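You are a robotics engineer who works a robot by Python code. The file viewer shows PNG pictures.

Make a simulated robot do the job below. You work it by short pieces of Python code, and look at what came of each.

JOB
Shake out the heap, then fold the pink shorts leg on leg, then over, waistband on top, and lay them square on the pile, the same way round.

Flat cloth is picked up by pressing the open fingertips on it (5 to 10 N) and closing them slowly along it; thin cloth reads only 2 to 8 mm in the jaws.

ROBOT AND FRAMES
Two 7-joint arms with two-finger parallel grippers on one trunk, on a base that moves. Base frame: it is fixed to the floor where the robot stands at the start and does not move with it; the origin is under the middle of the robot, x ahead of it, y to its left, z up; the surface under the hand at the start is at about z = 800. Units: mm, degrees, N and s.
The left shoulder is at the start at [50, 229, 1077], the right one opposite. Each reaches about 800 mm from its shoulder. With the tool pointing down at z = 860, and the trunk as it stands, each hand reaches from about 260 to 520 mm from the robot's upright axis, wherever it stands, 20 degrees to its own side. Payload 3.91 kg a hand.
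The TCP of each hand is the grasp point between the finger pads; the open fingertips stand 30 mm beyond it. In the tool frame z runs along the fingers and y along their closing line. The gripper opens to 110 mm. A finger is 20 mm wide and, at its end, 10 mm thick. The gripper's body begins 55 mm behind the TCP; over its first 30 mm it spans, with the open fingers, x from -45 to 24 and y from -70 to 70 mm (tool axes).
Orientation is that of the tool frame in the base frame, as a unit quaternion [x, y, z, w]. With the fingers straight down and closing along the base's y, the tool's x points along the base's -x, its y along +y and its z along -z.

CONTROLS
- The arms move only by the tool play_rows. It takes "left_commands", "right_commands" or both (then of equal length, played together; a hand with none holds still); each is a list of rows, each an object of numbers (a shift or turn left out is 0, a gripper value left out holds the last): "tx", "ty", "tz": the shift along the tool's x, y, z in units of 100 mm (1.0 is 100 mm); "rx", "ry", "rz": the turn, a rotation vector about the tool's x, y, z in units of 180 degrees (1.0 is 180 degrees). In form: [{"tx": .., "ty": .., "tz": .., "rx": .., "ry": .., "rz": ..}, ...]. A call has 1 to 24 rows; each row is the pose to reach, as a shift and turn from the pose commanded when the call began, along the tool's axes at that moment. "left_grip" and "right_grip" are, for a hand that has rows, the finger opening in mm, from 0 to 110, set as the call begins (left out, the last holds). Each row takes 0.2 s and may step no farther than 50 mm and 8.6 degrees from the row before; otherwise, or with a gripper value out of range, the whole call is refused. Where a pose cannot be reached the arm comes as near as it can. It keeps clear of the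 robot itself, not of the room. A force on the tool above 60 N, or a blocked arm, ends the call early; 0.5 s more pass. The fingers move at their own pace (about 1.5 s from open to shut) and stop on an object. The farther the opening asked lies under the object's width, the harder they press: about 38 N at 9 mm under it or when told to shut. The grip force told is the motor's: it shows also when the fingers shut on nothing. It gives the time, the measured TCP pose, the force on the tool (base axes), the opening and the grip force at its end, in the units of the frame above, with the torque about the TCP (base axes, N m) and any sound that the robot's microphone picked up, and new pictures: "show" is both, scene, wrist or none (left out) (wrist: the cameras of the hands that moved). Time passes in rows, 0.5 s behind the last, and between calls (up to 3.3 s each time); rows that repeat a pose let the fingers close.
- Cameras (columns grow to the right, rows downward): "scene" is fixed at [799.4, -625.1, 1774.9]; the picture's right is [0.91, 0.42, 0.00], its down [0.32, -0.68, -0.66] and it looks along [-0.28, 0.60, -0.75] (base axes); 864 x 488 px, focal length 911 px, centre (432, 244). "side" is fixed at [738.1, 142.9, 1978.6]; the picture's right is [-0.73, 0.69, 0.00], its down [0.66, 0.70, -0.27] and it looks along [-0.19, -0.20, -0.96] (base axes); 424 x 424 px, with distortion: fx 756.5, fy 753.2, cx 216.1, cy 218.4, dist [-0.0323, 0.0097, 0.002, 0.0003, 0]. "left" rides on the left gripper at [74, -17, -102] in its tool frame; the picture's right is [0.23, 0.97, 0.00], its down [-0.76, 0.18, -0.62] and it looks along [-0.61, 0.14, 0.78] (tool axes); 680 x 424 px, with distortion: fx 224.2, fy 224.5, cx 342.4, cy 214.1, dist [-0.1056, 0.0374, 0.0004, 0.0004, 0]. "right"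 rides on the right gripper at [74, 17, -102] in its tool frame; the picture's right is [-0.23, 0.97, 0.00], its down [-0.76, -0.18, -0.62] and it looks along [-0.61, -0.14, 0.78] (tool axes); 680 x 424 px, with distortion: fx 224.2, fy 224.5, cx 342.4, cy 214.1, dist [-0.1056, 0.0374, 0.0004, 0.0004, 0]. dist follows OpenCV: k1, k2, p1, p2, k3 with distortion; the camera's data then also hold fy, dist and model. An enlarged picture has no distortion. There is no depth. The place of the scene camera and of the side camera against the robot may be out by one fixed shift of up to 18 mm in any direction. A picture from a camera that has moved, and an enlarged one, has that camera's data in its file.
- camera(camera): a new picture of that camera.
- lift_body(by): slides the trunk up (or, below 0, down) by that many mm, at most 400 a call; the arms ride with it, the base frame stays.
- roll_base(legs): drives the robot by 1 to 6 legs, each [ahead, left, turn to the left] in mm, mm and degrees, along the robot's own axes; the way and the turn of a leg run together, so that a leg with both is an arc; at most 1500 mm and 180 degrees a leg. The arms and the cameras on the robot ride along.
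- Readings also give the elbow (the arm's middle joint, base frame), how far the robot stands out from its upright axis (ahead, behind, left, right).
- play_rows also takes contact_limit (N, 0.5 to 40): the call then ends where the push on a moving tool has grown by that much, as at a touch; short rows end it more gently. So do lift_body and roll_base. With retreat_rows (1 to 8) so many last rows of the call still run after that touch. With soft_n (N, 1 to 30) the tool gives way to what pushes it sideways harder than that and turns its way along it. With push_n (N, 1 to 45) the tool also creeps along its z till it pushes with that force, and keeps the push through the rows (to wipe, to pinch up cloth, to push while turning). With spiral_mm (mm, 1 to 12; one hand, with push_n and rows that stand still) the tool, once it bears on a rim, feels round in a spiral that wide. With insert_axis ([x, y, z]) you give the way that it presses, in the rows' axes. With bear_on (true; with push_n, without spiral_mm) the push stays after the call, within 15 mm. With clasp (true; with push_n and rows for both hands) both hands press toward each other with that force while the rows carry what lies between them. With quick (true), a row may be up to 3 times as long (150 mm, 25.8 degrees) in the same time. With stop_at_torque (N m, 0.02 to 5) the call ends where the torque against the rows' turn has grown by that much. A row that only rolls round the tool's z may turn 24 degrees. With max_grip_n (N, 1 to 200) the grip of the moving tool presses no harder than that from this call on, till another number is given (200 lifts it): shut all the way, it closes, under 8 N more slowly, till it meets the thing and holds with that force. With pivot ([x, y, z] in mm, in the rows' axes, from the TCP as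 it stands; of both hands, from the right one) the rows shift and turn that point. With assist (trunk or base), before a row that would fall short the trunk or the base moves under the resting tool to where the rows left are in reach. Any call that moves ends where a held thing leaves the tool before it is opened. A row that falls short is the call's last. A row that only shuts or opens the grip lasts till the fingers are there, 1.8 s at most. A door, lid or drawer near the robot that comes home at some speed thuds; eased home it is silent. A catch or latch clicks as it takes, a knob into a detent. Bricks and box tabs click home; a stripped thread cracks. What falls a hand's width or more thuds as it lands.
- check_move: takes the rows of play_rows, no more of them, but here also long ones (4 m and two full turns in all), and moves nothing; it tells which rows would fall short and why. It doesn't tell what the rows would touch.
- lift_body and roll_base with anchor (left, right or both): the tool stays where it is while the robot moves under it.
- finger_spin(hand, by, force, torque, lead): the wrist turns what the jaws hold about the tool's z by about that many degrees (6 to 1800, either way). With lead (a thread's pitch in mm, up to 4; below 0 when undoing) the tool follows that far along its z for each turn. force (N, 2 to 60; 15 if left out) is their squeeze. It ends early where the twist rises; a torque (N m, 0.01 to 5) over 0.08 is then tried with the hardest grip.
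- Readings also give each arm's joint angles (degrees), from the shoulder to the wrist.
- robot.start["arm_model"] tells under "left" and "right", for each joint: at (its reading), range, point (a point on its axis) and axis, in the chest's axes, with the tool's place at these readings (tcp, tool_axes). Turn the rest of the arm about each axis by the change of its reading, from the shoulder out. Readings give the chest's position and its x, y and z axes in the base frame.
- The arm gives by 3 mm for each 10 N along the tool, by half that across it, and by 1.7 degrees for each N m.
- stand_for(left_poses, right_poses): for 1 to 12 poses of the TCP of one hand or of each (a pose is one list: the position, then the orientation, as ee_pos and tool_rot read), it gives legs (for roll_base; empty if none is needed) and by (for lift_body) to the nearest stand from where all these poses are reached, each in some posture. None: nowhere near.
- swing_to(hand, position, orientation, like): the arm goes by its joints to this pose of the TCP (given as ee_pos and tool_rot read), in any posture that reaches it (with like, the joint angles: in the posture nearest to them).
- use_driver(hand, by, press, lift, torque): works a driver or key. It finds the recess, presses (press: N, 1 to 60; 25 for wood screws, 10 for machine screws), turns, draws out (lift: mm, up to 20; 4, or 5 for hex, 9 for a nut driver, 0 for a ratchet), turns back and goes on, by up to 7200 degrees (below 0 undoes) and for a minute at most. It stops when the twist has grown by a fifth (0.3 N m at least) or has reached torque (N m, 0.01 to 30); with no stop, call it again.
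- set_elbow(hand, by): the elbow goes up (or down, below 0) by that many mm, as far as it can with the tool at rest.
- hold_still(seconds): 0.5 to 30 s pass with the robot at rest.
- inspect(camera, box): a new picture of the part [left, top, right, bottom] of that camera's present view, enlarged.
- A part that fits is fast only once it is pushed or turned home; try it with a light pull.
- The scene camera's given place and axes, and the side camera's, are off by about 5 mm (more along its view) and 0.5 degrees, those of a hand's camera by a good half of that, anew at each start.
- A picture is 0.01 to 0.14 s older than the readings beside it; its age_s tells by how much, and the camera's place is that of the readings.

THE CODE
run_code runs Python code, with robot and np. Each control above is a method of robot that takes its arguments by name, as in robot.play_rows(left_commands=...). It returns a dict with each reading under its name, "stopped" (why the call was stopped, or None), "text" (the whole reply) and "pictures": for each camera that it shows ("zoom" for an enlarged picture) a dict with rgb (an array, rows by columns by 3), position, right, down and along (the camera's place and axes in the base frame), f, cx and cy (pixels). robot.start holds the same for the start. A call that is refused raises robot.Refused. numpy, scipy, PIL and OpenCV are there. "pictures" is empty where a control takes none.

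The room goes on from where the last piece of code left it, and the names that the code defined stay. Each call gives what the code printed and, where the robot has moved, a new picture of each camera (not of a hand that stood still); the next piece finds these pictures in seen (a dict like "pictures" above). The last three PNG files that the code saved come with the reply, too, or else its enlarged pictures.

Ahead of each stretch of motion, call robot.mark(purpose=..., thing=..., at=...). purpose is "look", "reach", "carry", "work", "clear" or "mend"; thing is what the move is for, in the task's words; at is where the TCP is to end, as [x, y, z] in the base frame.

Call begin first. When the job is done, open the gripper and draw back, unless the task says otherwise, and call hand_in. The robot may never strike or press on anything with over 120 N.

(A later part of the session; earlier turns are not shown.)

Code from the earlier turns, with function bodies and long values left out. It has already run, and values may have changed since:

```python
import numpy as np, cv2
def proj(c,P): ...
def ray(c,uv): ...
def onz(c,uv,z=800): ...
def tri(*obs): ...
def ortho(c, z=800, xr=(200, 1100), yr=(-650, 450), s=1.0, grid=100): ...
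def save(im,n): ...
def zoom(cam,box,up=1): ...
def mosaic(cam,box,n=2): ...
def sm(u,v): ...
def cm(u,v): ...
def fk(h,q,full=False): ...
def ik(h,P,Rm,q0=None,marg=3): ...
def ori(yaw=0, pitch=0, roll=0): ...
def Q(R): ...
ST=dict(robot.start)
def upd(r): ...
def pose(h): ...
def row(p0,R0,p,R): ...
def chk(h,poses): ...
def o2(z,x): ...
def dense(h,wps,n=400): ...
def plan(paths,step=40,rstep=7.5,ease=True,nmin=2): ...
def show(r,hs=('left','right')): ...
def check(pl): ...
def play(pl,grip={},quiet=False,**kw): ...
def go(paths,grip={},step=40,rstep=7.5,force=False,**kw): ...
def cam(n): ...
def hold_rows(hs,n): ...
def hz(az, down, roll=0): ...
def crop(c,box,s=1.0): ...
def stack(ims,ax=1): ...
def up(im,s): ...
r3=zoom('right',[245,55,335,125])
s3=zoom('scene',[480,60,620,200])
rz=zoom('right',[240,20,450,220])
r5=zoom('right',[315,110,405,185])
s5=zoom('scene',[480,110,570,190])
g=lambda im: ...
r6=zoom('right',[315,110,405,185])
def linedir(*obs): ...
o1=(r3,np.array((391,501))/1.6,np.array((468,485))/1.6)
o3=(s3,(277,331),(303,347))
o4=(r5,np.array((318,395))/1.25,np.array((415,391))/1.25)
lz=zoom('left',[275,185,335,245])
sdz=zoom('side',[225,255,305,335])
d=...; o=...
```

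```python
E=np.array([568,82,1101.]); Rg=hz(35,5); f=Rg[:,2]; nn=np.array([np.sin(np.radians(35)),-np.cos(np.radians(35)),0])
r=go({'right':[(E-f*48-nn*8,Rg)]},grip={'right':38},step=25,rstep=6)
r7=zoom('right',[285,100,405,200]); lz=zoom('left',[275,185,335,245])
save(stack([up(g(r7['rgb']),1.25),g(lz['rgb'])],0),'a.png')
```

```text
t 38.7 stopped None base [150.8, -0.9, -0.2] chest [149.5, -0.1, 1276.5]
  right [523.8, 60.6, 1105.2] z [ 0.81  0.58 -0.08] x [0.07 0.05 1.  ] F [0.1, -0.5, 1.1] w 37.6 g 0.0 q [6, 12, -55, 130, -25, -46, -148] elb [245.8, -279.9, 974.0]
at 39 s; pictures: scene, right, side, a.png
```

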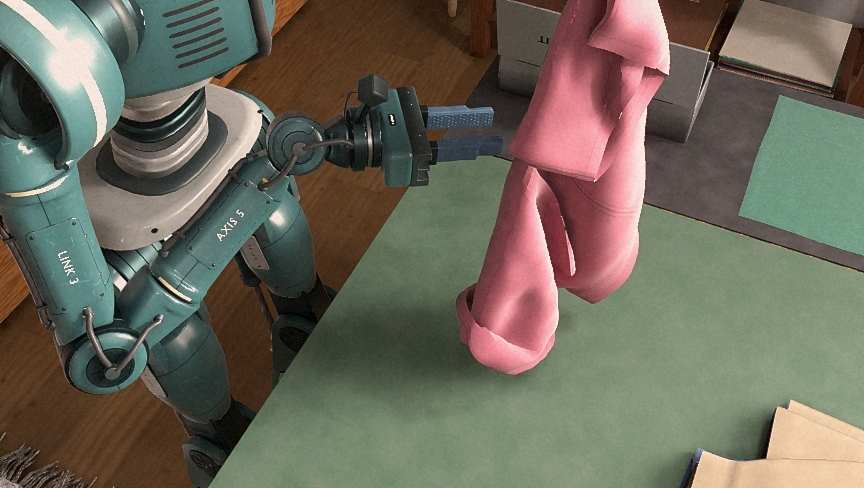

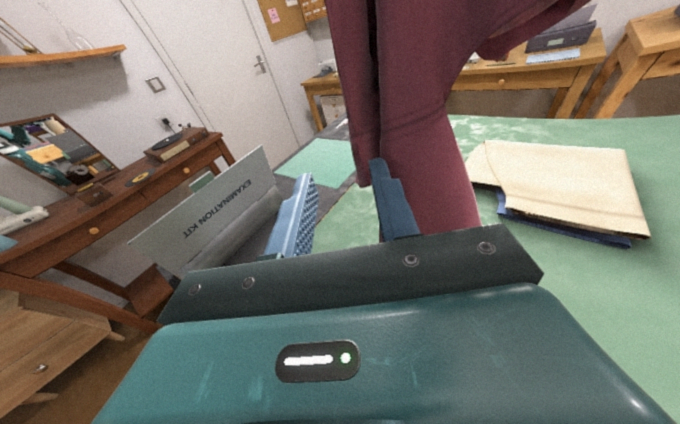

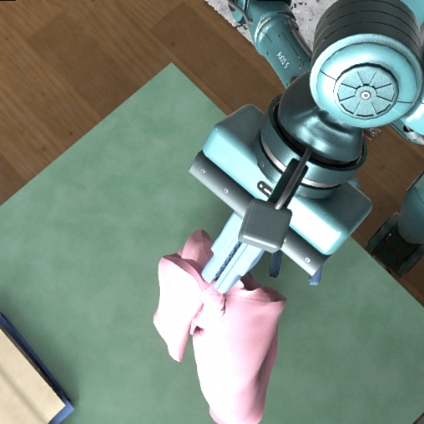

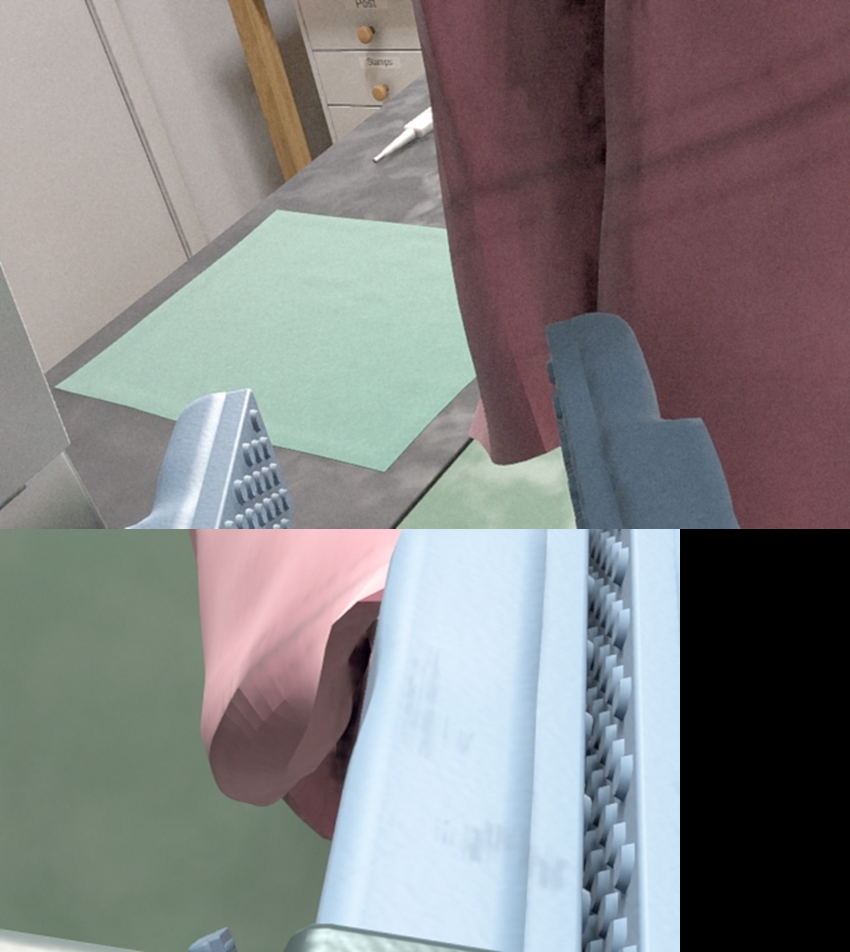

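```python
r8=zoom('right',[285,100,405,200]); lz=zoom('left',[275,185,335,245])
save(stack([up(g(r8['rgb']),1.25),g(lz['rgb'])],0),'a.png')
p0,R0=pose('right')
for uv in [(497,464),(470,330)]:
    print([ (R0.T@(onz(r7,np.array(uv)/1.25,z)-p0)).round() for z in (1081,1101)], onz(r7,np.array(uv)/1.25,1081).round())
```

```text
[array([-20.,   9.,  48.]), array([-3., 11., 19.])] [ 567.   80. 1081.]
[array([-17.,   8.,  89.]), array([ 0.,  9., 52.])] [ 599.  105. 1081.]
at 41 s; pictures: a.png
```

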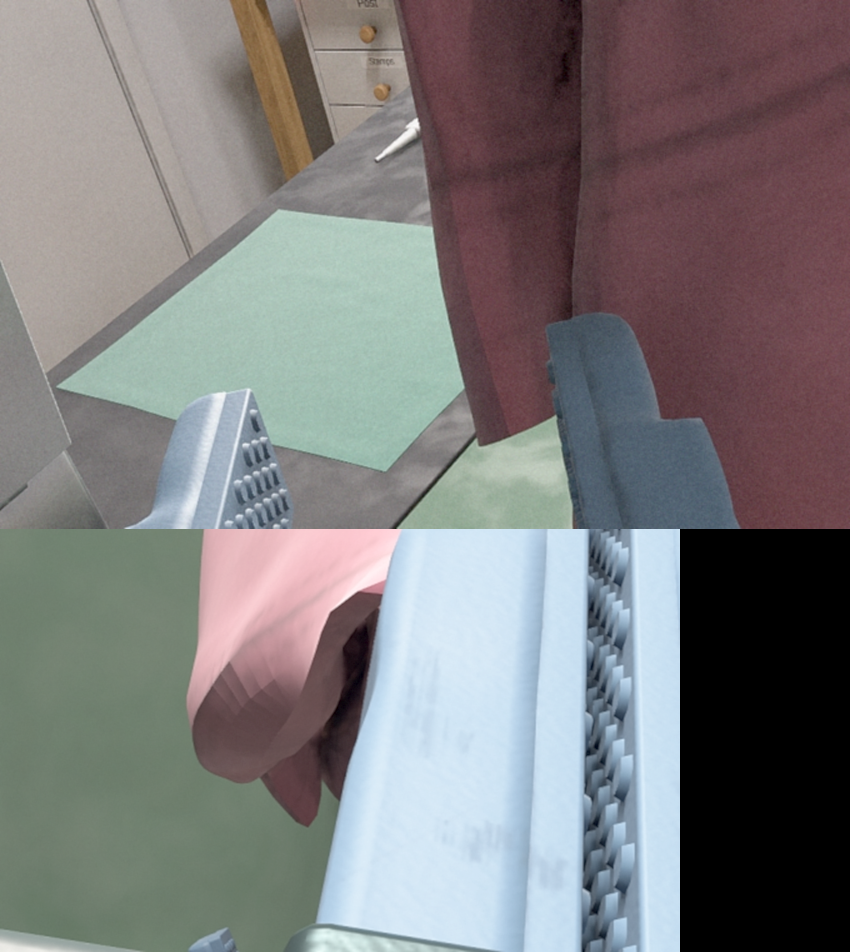

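```python
p0,R0=pose('right')
r=go({'right':[(p0+R0@np.array([-2,1,46.]),R0)]},step=16)
r9=zoom('right',[285,100,405,200])
r=upd(robot.play_rows(**hold_rows(['right'],4),right_grip=0)); show(r,['right'])
r10=zoom('right',[285,100,405,200])
save(stack([up(g(r9['rgb']),1.25),up(g(r10['rgb']),1.25)],0),'a.png')
```

```text
t 42.2 stopped None base [150.8, -0.9, -0.2] chest [149.6, -0.1, 1276.5]
  right [561.8, 86.0, 1099.2] z [ 0.81  0.58 -0.08] x [0.07 0.05 1.  ] F [-0.1, -0.4, 0.8] w 37.6 g 0.0 q [12, 8, -54, 121, -23, -44, -147] elb [276.9, -257.0, 977.0]
t 44.0 stopped None base [150.8, -0.9, -0.2] chest [149.6, -0.1, 1276.5]
  right [562.0, 86.1, 1099.1] z [ 0.81  0.58 -0.08] x [0.07 0.05 1.  ] F [0.1, -0.5, 0.8] w 2.0 g 37.8 q [12, 8, -54, 121, -23, -44, -147] elb [276.9, -257.0, 977.0]
at 44 s; pictures: scene, right, side, a.png
```

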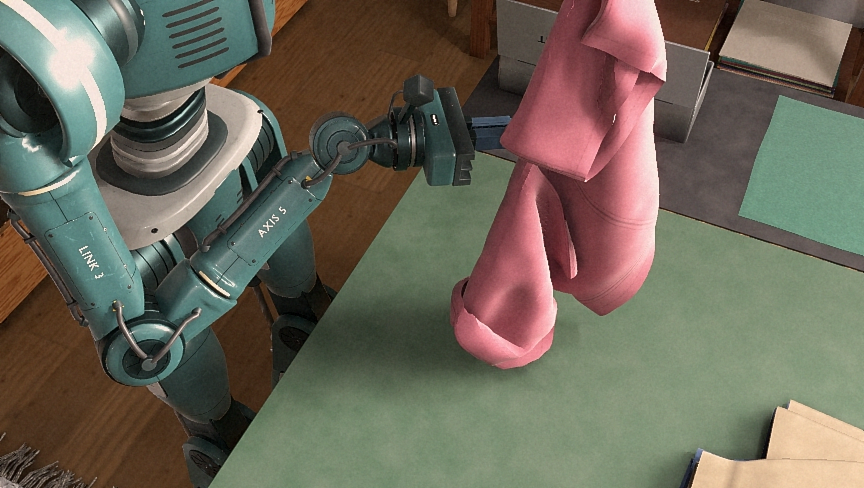

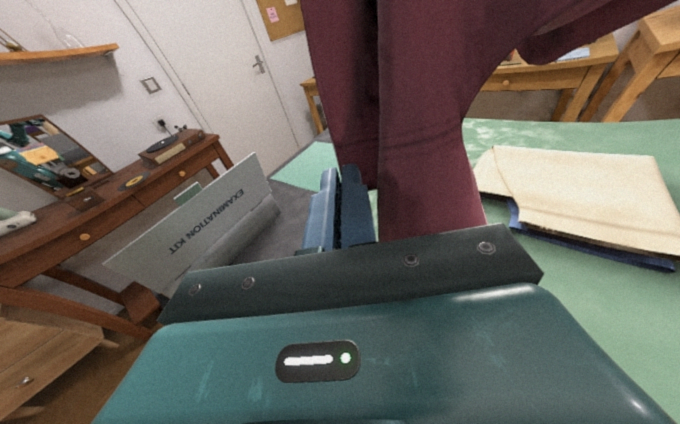

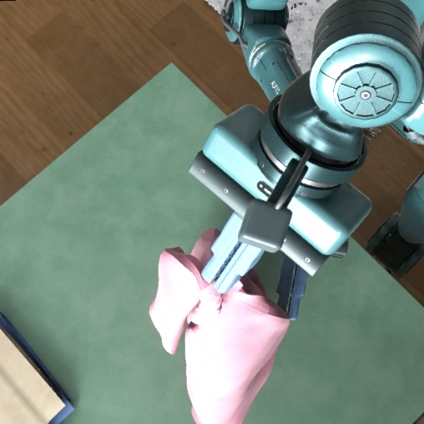

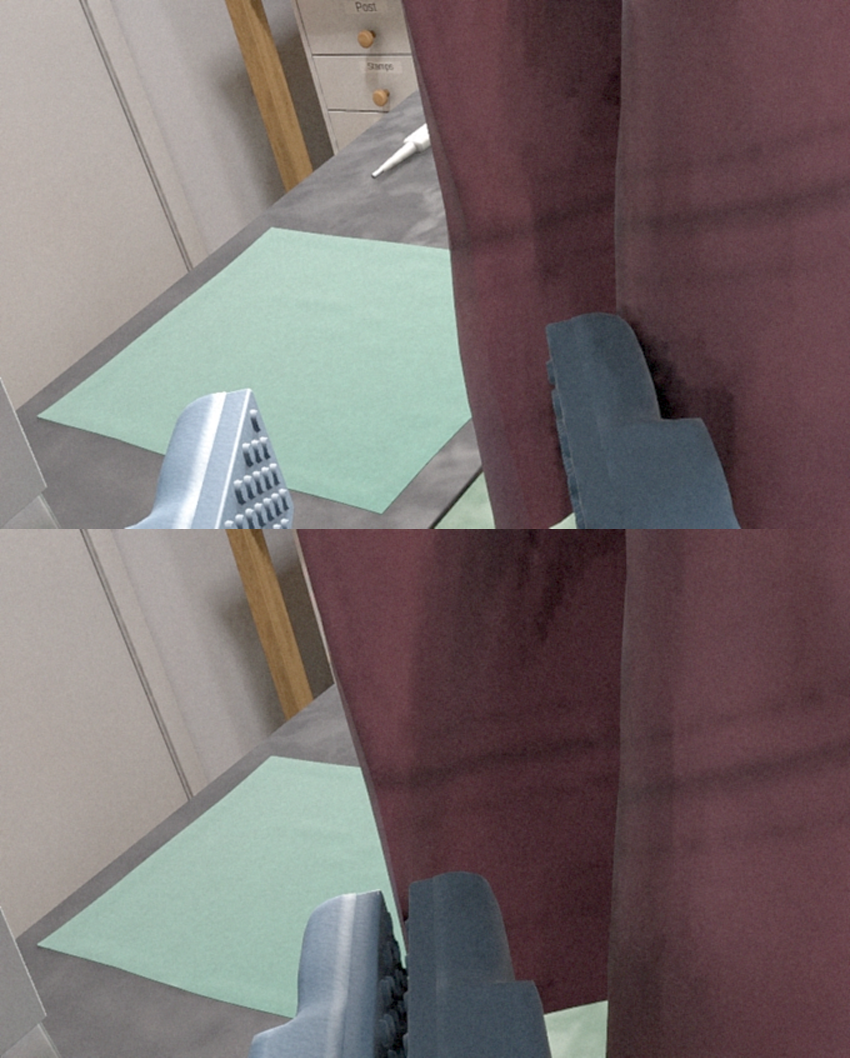

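```python
r11=zoom('right',[300,140,390,230]); sdz=zoom('side',[250,270,320,340]); lz=zoom('left',[265,180,345,250])
g2=lambda im:(255*(im/255.)**0.55).astype(np.uint8)
save(up(g2(r11['rgb']),1.6),'a.png'); save(stack([up(g(sdz['rgb']),1.3),g(lz['rgb'])]),'b.png')
```

```text
at 47 s; pictures: a.png, b.png
```

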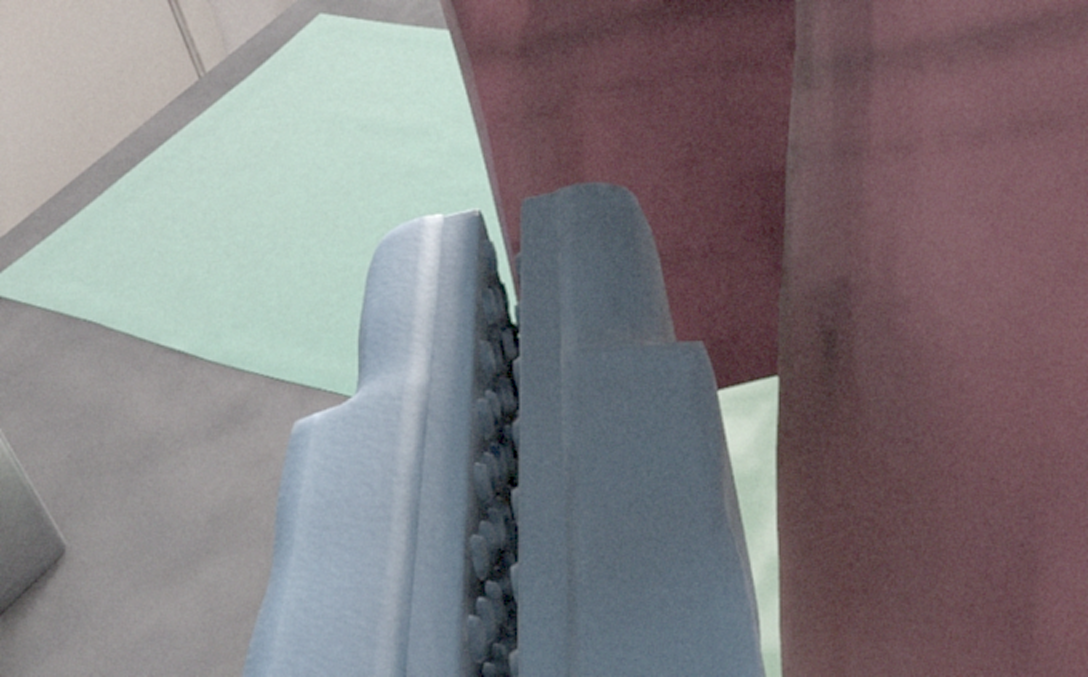

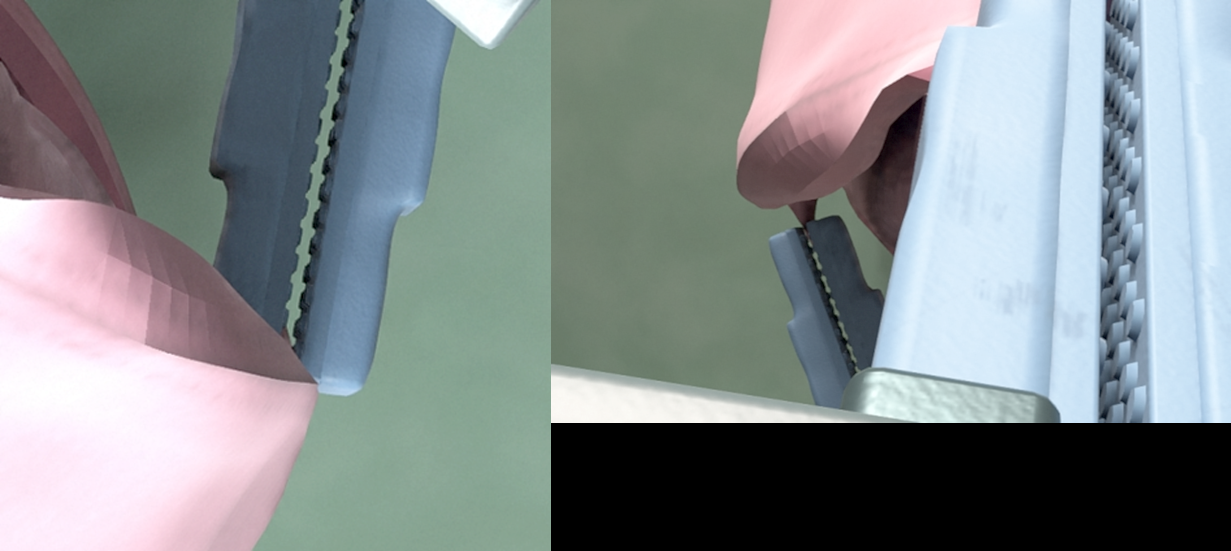

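```python
robot.mark(purpose='work',thing='pink shorts: check the hold with a light pull',at=[555,86,1065])
p0,R0=pose('right'); F0=np.array(ST['right_force'])
r=go({'right':[(p0+np.array([-8,0,-36.]),R0)]},step=9,contact_limit=5)
print(np.array(r['right_force'])-F0,r['left_force'],r['left_gripper_width'])
r11=zoom('right',[290,120,400,230]); lz=zoom('left',[265,180,345,250])
save(stack([g2(r11['rgb']),g(lz['rgb'])]),'a.png')
```

```text
t 49.0 stopped stopped in row 6 (right hand): the force on the tool changed by as much as was asked; the commanded pose now lies on the row's line, as far along as the tool got base [150.8, -0.9, -0.2] chest [149.6, -0.1, 1276.3]
  right [554.4, 86.4, 1068.5] z [ 0.81  0.58 -0.08] x [0.06 0.05 1.  ] F [0.5, -1.4, 4.6] w 2.0 g 37.9 q [7, 9, -54, 119, -28, -37, -145] elb [249.9, -258.9, 971.1]
[ 0.4 -0.9  3.8] [-0.9, 0.3, -5.8] 1.6
at 49 s; pictures: scene, right, side, a.png
```

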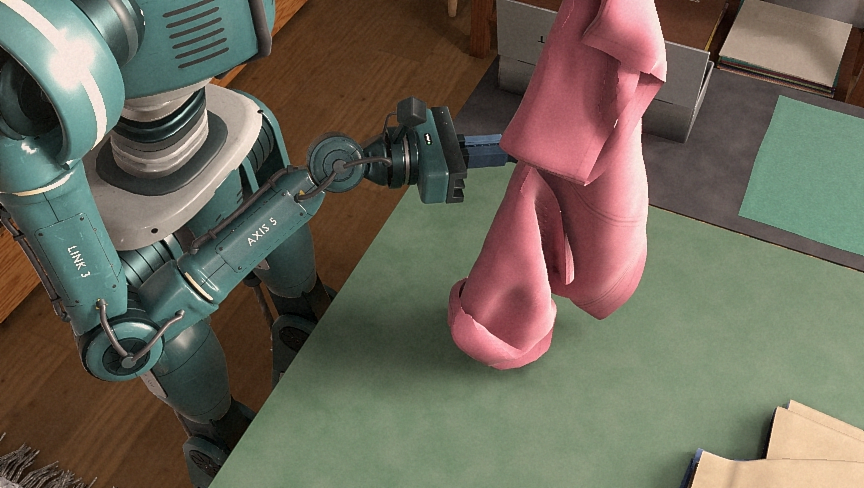

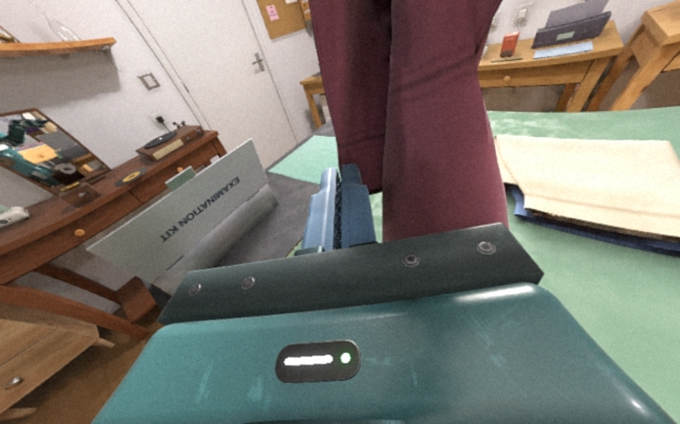

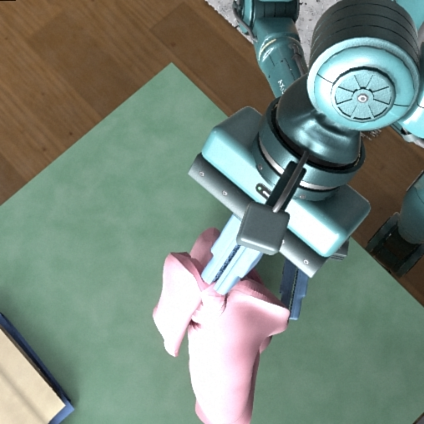

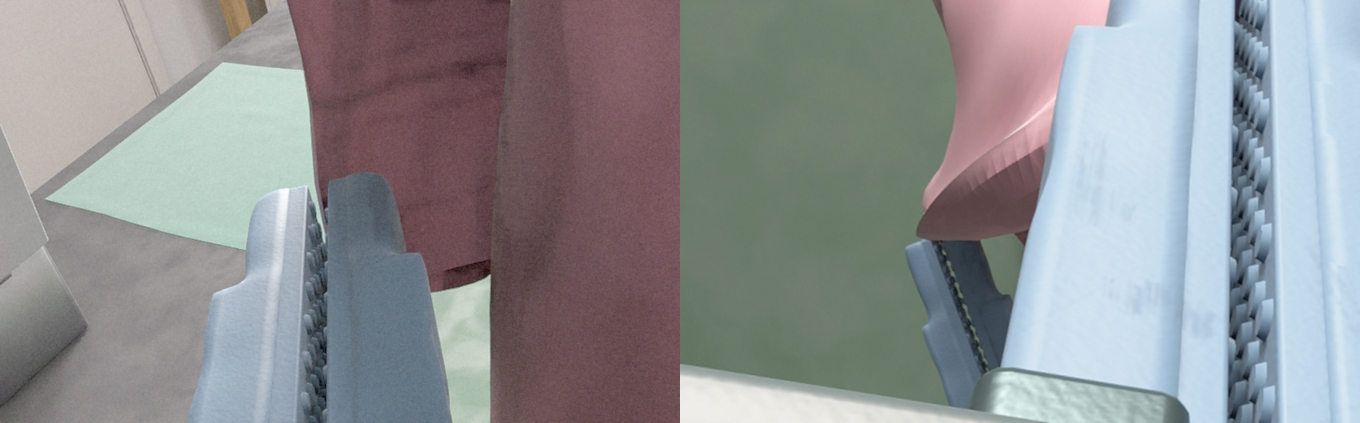

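```python
def tip(p,R): return np.array(p)+30*R[:,2]
paths={'right':[([555,25,1130],hz(45,8,-10)),([565,-70,1260],hz(60,18,-35)),([585,-85,1380],hz(70,25,-60)),([600,-70,1450],hz(72,25,-70))],
       'left':[([655,130,1425],hz(0,52)),([660,190,1380],hz(-15,45)),([650,200,1310],hz(-35,38)),([630,170,1250],hz(-50,30))]}
pl=plan(paths,step=35); print(len(pl['left']),check(pl))
print([int(np.linalg.norm(tip(*a)-tip(*b))) for a,b in zip(pl['left'],pl['right'])], np.linalg.norm(tip(*pose('left'))-tip(*pose('right'))))
```

```text
15 every row is in reach
[343, 321, 305, 291, 283, 280, 278, 272, 264, 260, 260, 266, 271, 276, 283] 356.4605587304658
at 53 s; pictures: scene, side
```

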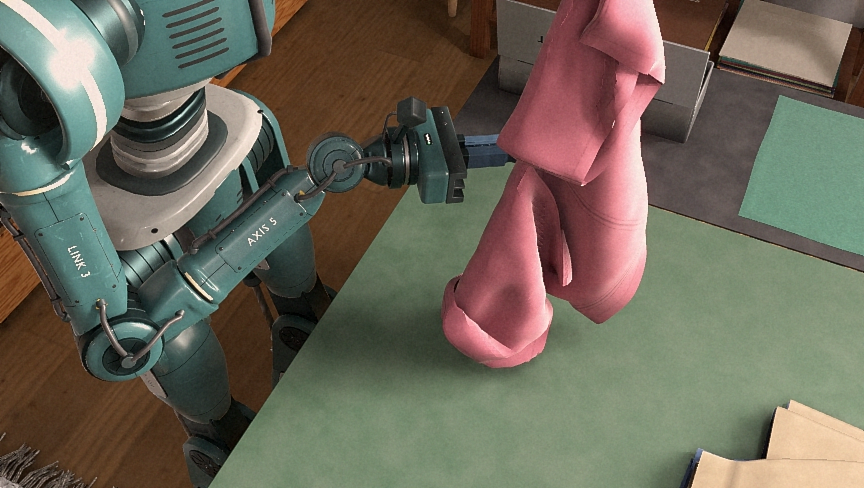

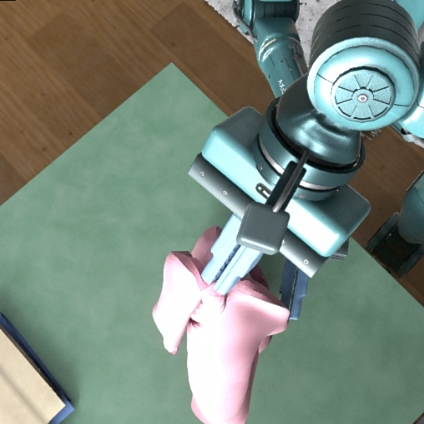

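```python
robot.mark(purpose='work',thing='pink shorts: raise the waistband corner',at=[600,-70,1450])
paths['left']=[([655,140,1430],hz(0,52)),([660,215,1385],hz(-15,45)),([650,225,1310],hz(-35,38)),([630,180,1230],hz(-50,30))]
pl=plan(paths,step=32); print([int(np.linalg.norm(tip(*a)-tip(*b))) for a,b in zip(pl['left'],pl['right'])]); c=check(pl); print(c)
if 'every row' in c: r=play(pl)
```

```text
[345, 327, 314, 304, 299, 299, 300, 298, 291, 285, 283, 287, 293, 295, 299, 304]
every row is in reach
t 57.9 stopped None base [150.8, -0.9, -0.2] chest [149.8, 0.0, 1275.3]
  right [602.3, -67.9, 1447.8] z [ 0.28  0.86 -0.43] x [-0.85  0.43  0.31] F [1.1, 1.2, -3.5] w 2.0 g 37.9 q [151, 42, -125, 98, -9, 42, -113] elb [326.0, -426.0, 1480.0]
  left [629.9, 180.0, 1231.4] z [ 0.56 -0.67 -0.5 ] x [ 0.32 -0.38  0.87] F [-2.9, -1.6, -0.4] w 2.0 g 38.3 q [120, 71, -114, 120, -75, 29, -5] elb [308.0, 514.9, 1329.0]
at 58 s; pictures: scene, right, left, side
```

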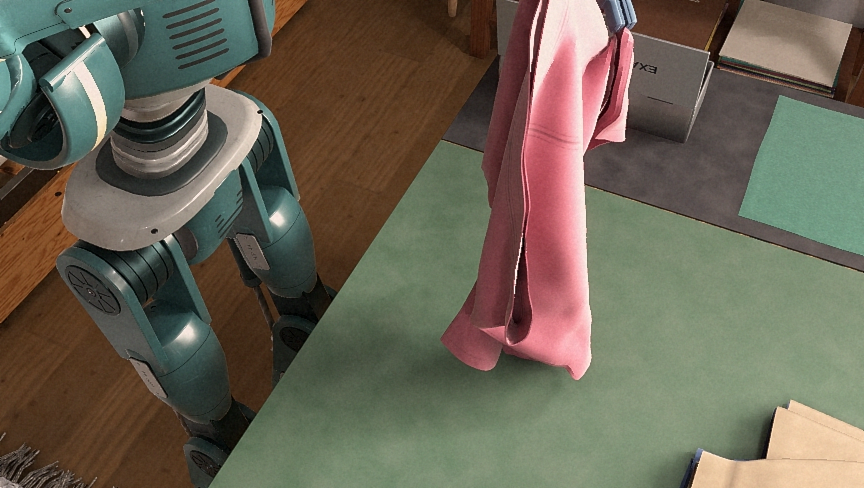

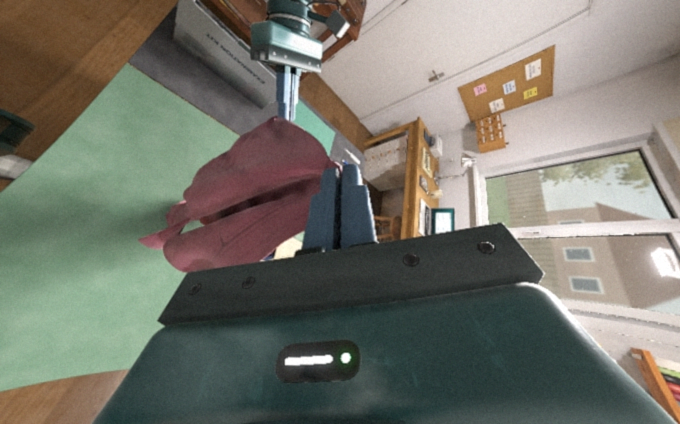

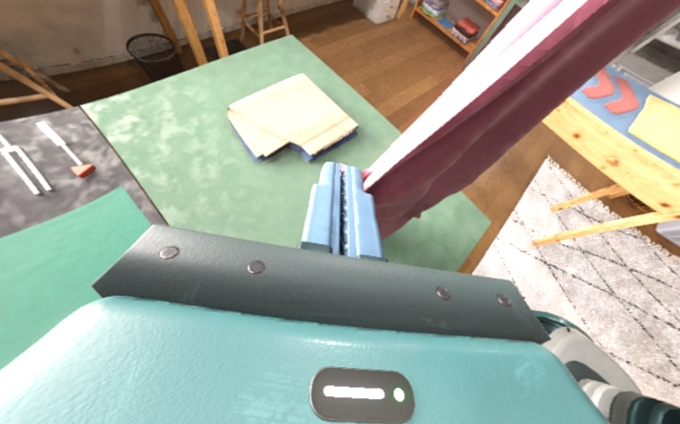

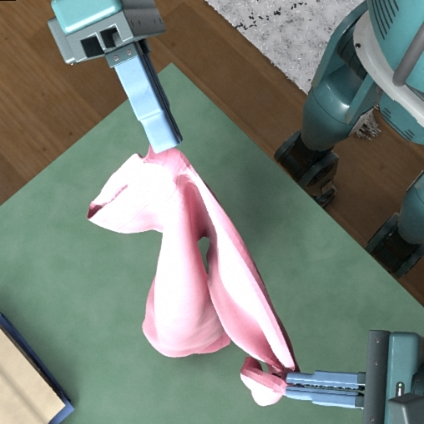

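```python
sa=zoom('scene',[400,0,720,195]); sb=zoom('scene',[400,195,720,390])
save(stack([sa['rgb'],sb['rgb']],0),'a.png')
sd=zoom('side',[70,130,310,410]); rz=zoom('right',[130,105,350,285])
save(stack([up(sd['rgb'],1.8),g(rz['rgb'])]),'b.png')
```

```text
at 62 s; pictures: a.png, b.png
```

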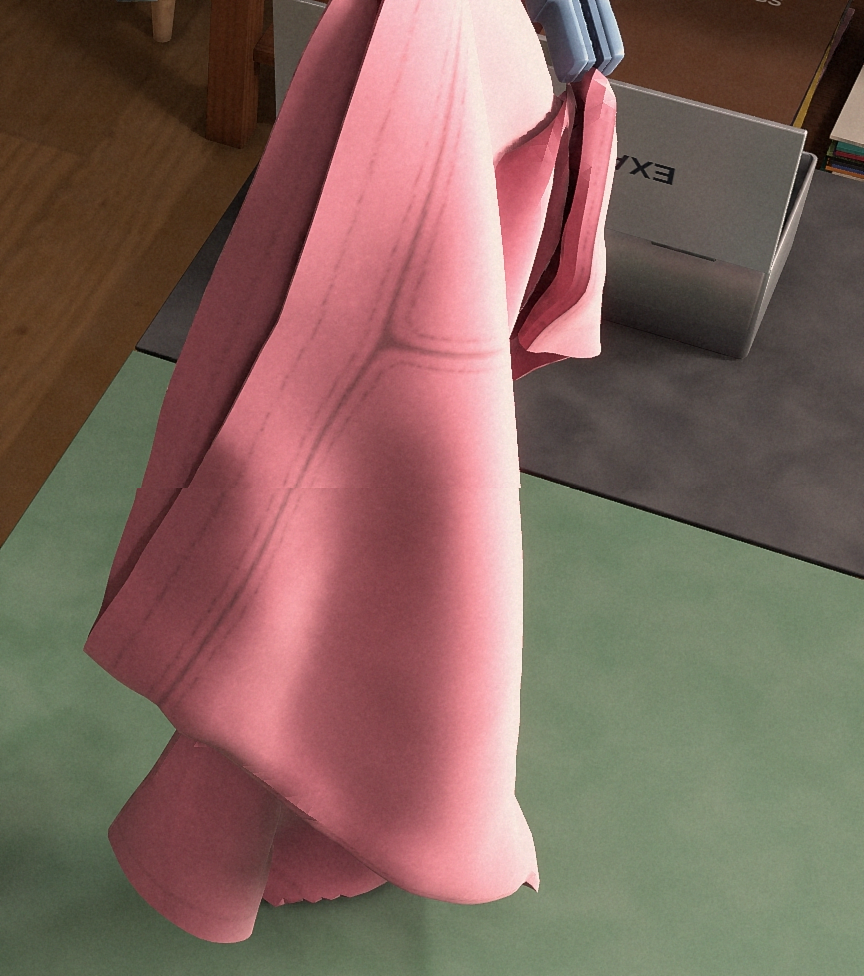

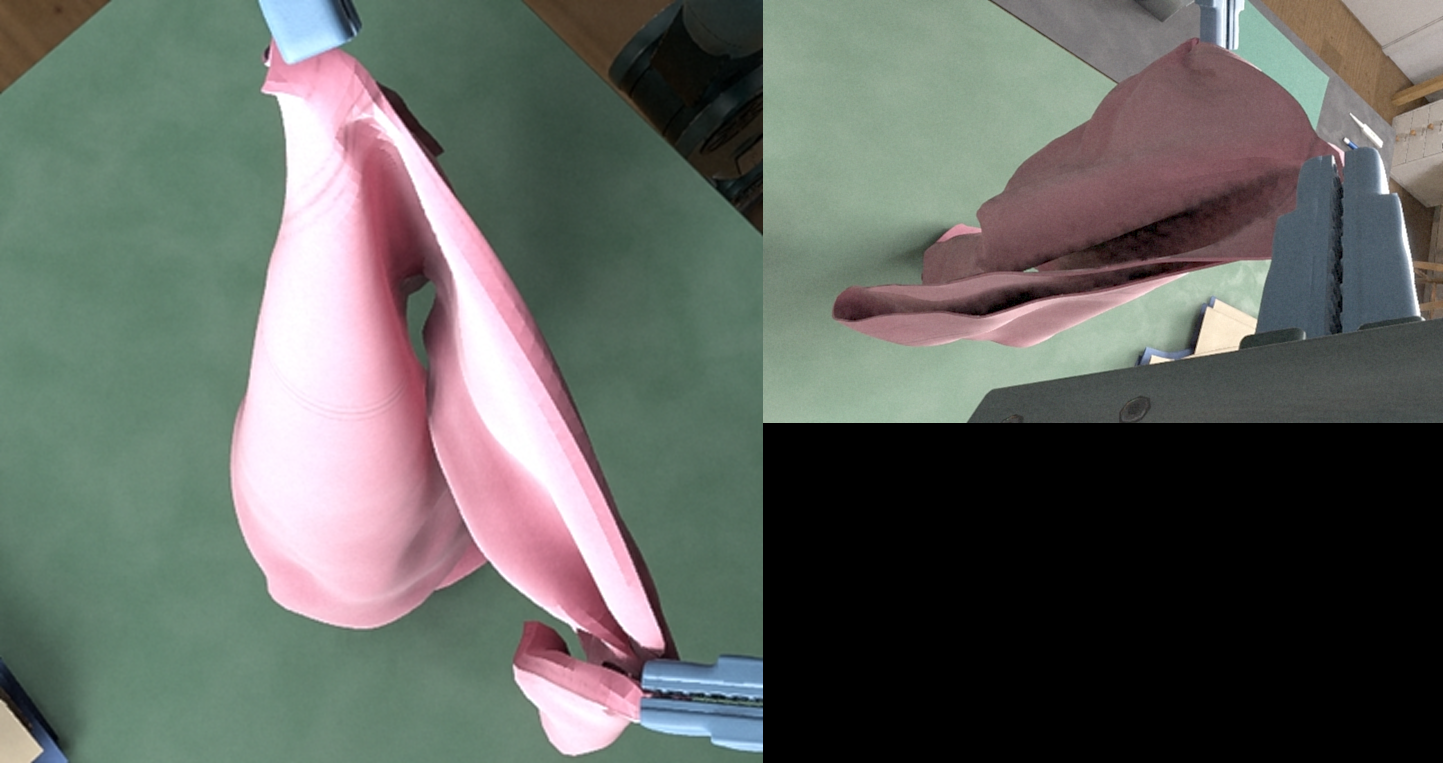

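```python
robot.mark(purpose='clear',thing='pink shorts: let go of the side seam',at=[560,250,1110])
r=go({'left':[([585,100,1165],hz(-60,20))]},step=30)
r=upd(robot.play_rows(**hold_rows(['left'],2),left_grip=70)); show(r,['left'])
r=go({'left':[([560,250,1110],hz(-70,10))]},step=35)
print(ST['right_force'],ST['right_gripper_width'])
```

```text
t 63.9 stopped None base [150.8, -0.9, -0.2] chest [149.8, 0.1, 1275.4]
  left [584.5, 99.4, 1165.0] z [ 0.47 -0.82 -0.34] x [ 0.17 -0.29  0.94] F [-3.7, -1.6, 0.8] w 2.0 g 37.3 q [101, 66, -112, 129, -111, 8, 18] elb [341.9, 503.9, 1295.0]
t 65.8 stopped None base [150.8, -0.9, -0.2] chest [149.8, 0.0, 1275.4]
  left [584.7, 99.2, 1164.9] z [ 0.47 -0.82 -0.34] x [ 0.16 -0.29  0.94] F [-3.9, -0.6, -2.4] w 70.4 g 0.1 q [101, 66, -112, 129, -111, 7, 17] elb [341.9, 503.9, 1295.0]
t 68.7 stopped None base [150.8, -0.9, -0.2] chest [149.7, 0.0, 1275.8]
  left [558.8, 251.3, 1111.5] z [ 0.34 -0.92 -0.18] x [ 0.07 -0.17  0.98] F [-4.7, -0.9, -2.9] w 70.4 g 0.0 q [16, 84, -36, 111, -11, 42, -102] elb [228.0, 536.1, 1235.2]
[0.7, -0.5, -2.1] 2.0
at 69 s; pictures: scene, left, side
```

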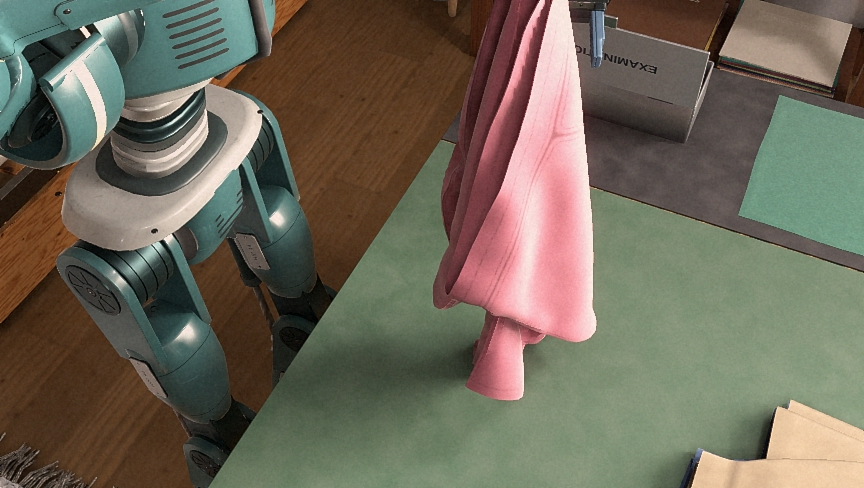

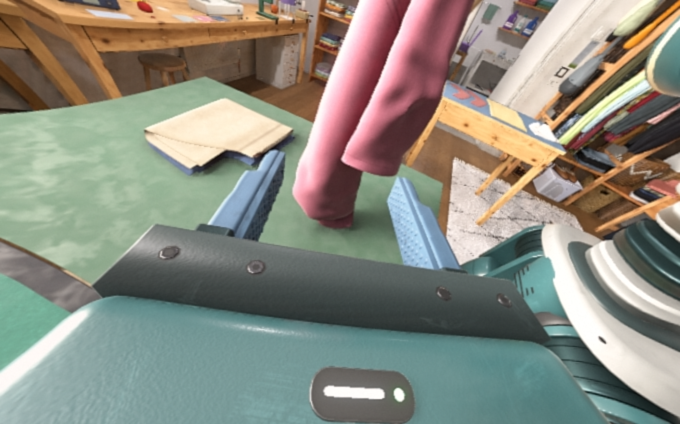

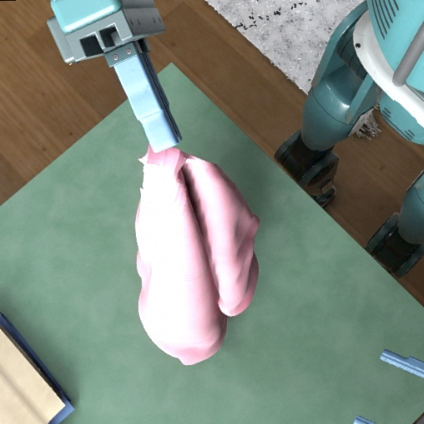

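```python
sb=zoom('scene',[410,220,640,410]); save(sb['rgb'],'a.png')
robot.mark(purpose='work',thing='pink shorts: turn the second waistband corner to the left hand',at=[610,-60,1470])
r=go({'right':[([605,-65,1462],hz(45,42,-38)),([610,-60,1470],hz(20,52,0))]},step=30,rstep=6)
r=upd(robot.hold_still(seconds=1.5))
```

```text
t 75.6 stopped None base [150.8, -0.9, -0.2] chest [149.8, 0.0, 1275.1]
  right [610.6, -60.1, 1470.6] z [ 0.58  0.21 -0.79] x [0.74 0.27 0.62] F [-0.2, 0.0, -2.1] w 2.0 g 38.1 q [154, 23, -112, 85, -56, 73, 38] elb [333.2, -334.8, 1535.1]
at 77 s; pictures: scene, right, side, a.png
```

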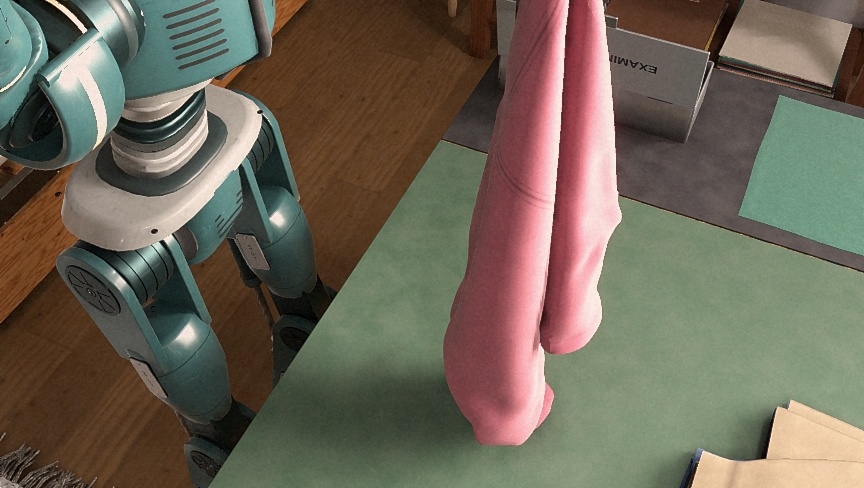

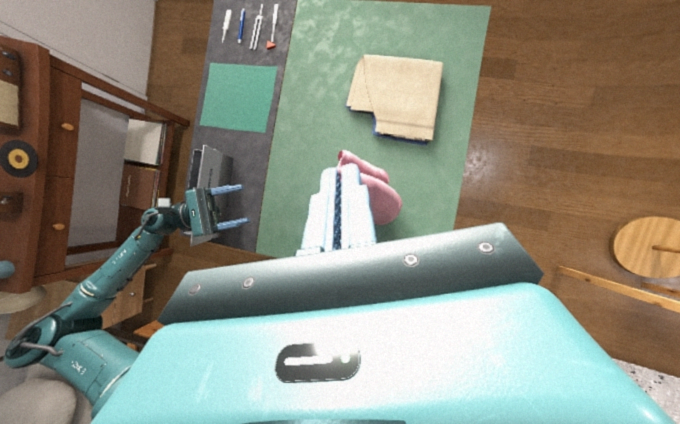

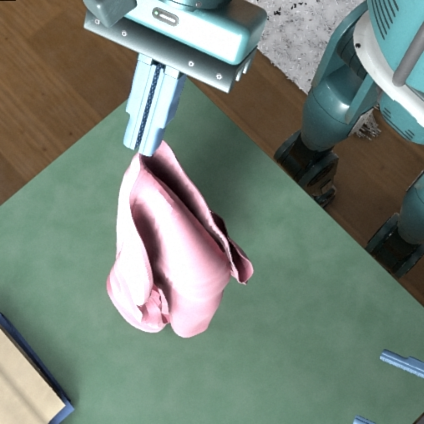

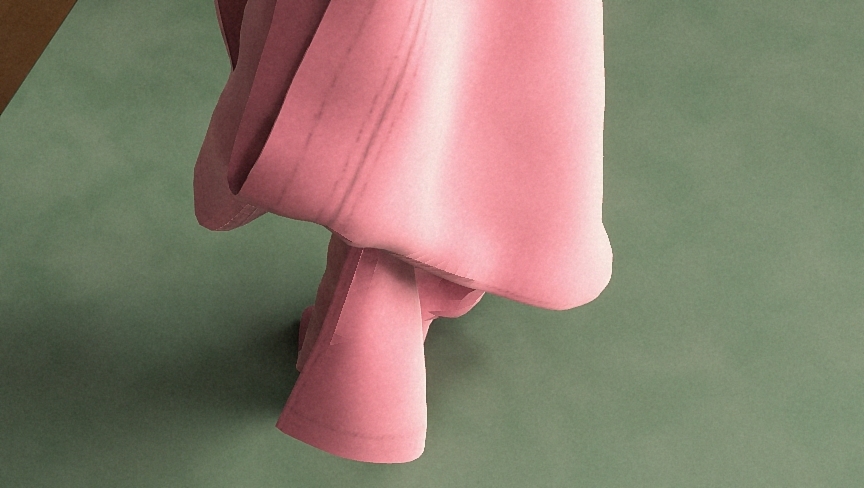

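```python
L4=cam('left'); lz=zoom('left',[250,0,500,240]); sd=zoom('side',[95,130,275,350])
save(stack([up(g(lz['rgb']),1.5),up(sd['rgb'],1.5)]),'a.png'); save(L4['rgb'],'b.png')
```

```text
at 79 s; pictures: a.png, b.png
```

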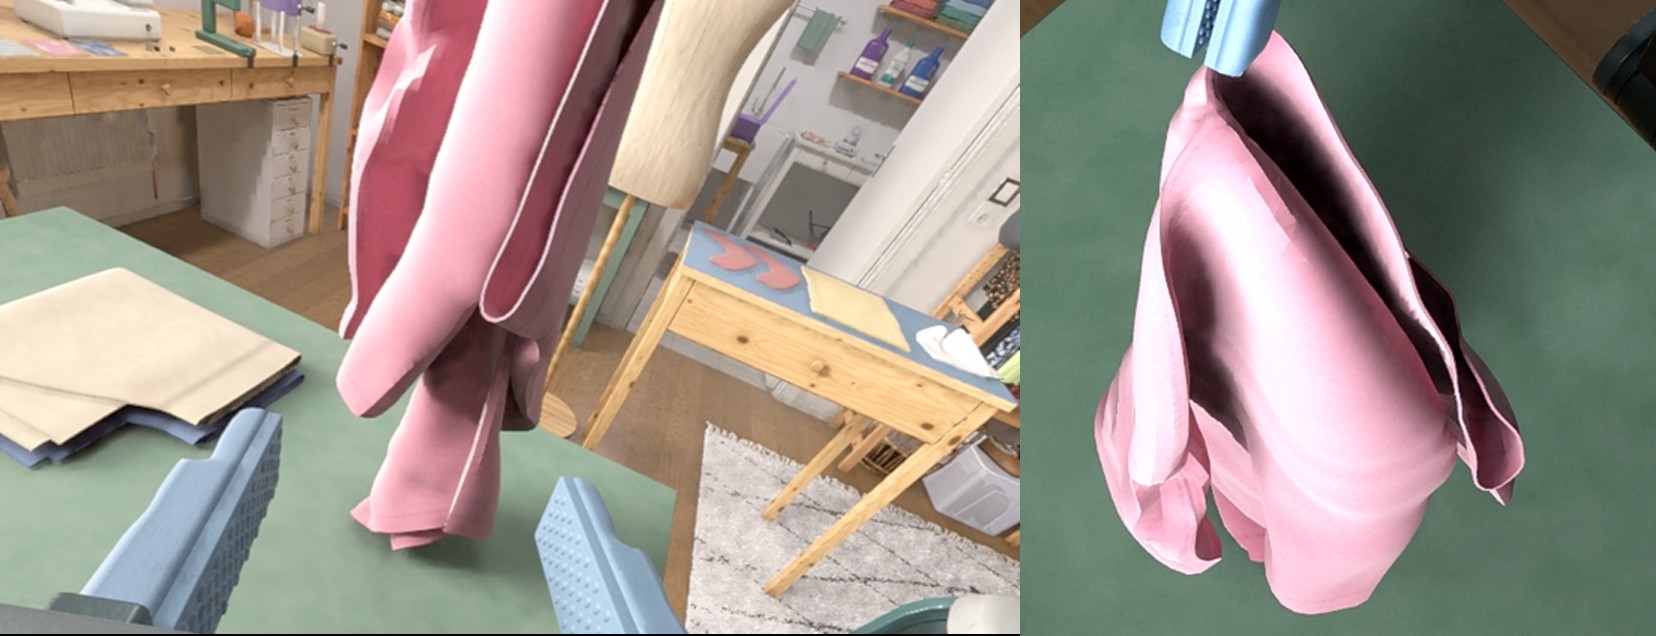

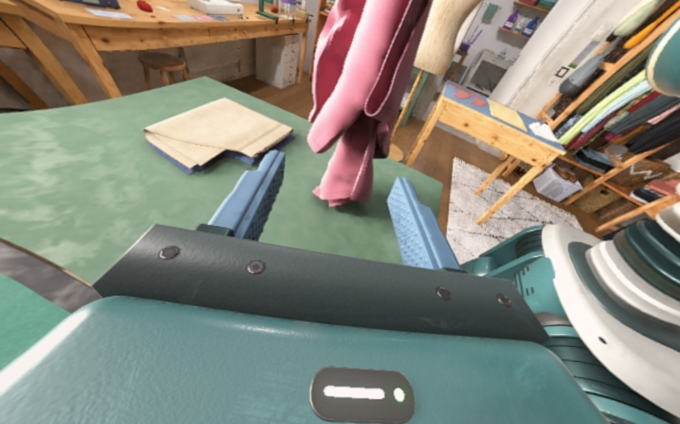

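```python
print(tri((lz,np.array((492,321))/1.5),(sd,np.array((1500-1020,487))/1.5)))
print(tri((lz,np.array((520,305))/1.5),(sd,np.array((1522-1020,460))/1.5)))
lz2=zoom('left',[335,40,435,150]); sd2=zoom('side',[195,200,285,310])
save(stack([up(g(lz2['rgb']),1.5),up(sd2['rgb'],1.5)]),'a.png')
```

```text
(array([ 604.1,   51.7, 1078.4]), [7.9, 7.9])
(array([ 592.3,   51.6, 1091.4]), [7.1, 7.1])
at 79 s; pictures: a.png
```

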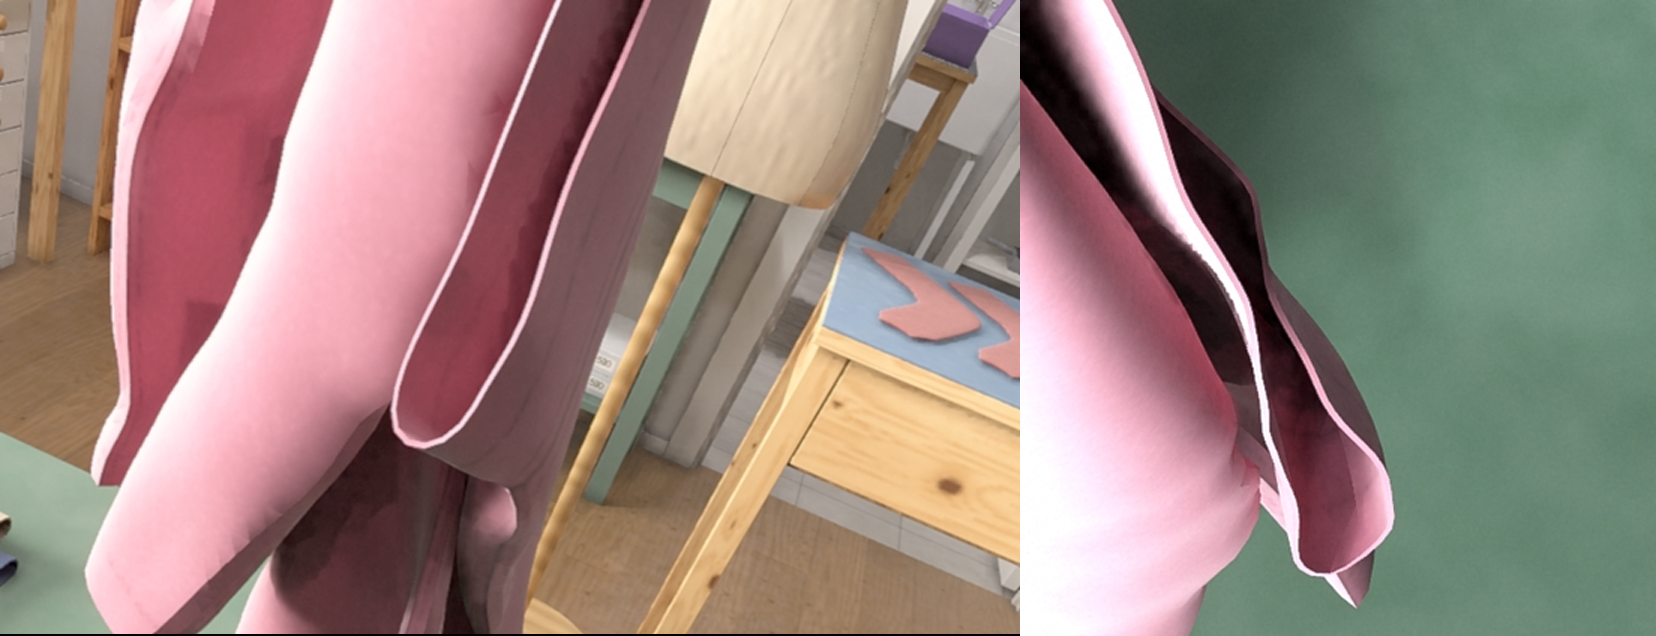

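```python
def mark(c,pts,s=1.0,col=(255,255,0)):
    im=up(c['rgb'],s) if s!=1 else c['rgb'].copy()
    for p in pts:
        u=proj(c,p)*s; cv2.circle(im,(int(round(u[0])),int(round(u[1]))),4,col,1,cv2.LINE_AA)
    return im
def fingers(h):
    p,R=pose(h); w=max(ST[h+'_gripper_width'],0)/2
    return [p+R@np.array([sx*10,sy*w,30]) for sx in(1,-1) for sy in (1,-1)]
cA=zoom('side',[140,35,211,106]); cB=zoom('side',[110,110,181,181]); cC=zoom('side',[353,335,424,406]); cD=zoom('side',[30,353,101,424])
R5=cam('right'); rT=zoom('right',[335,40,465,160])
save(stack([stack([mark(cA,[[365.2,-358.1,800]]),mark(cB,fingers('right'))]),stack([mark(cC,fingers('left')),mark(cD,[[867.6,-38.4,838]])])],0),'a.png')
save(ortho(rT,z=836,xr=(820,1220),yr=(-300,120),s=2,grid=50),'b.png')
save(ortho(R5,z=800,xr=(500,1500),yr=(-450,450),s=1,grid=100),'c.png')
```

```text
at 79 s; pictures: a.png, b.png, c.png
```

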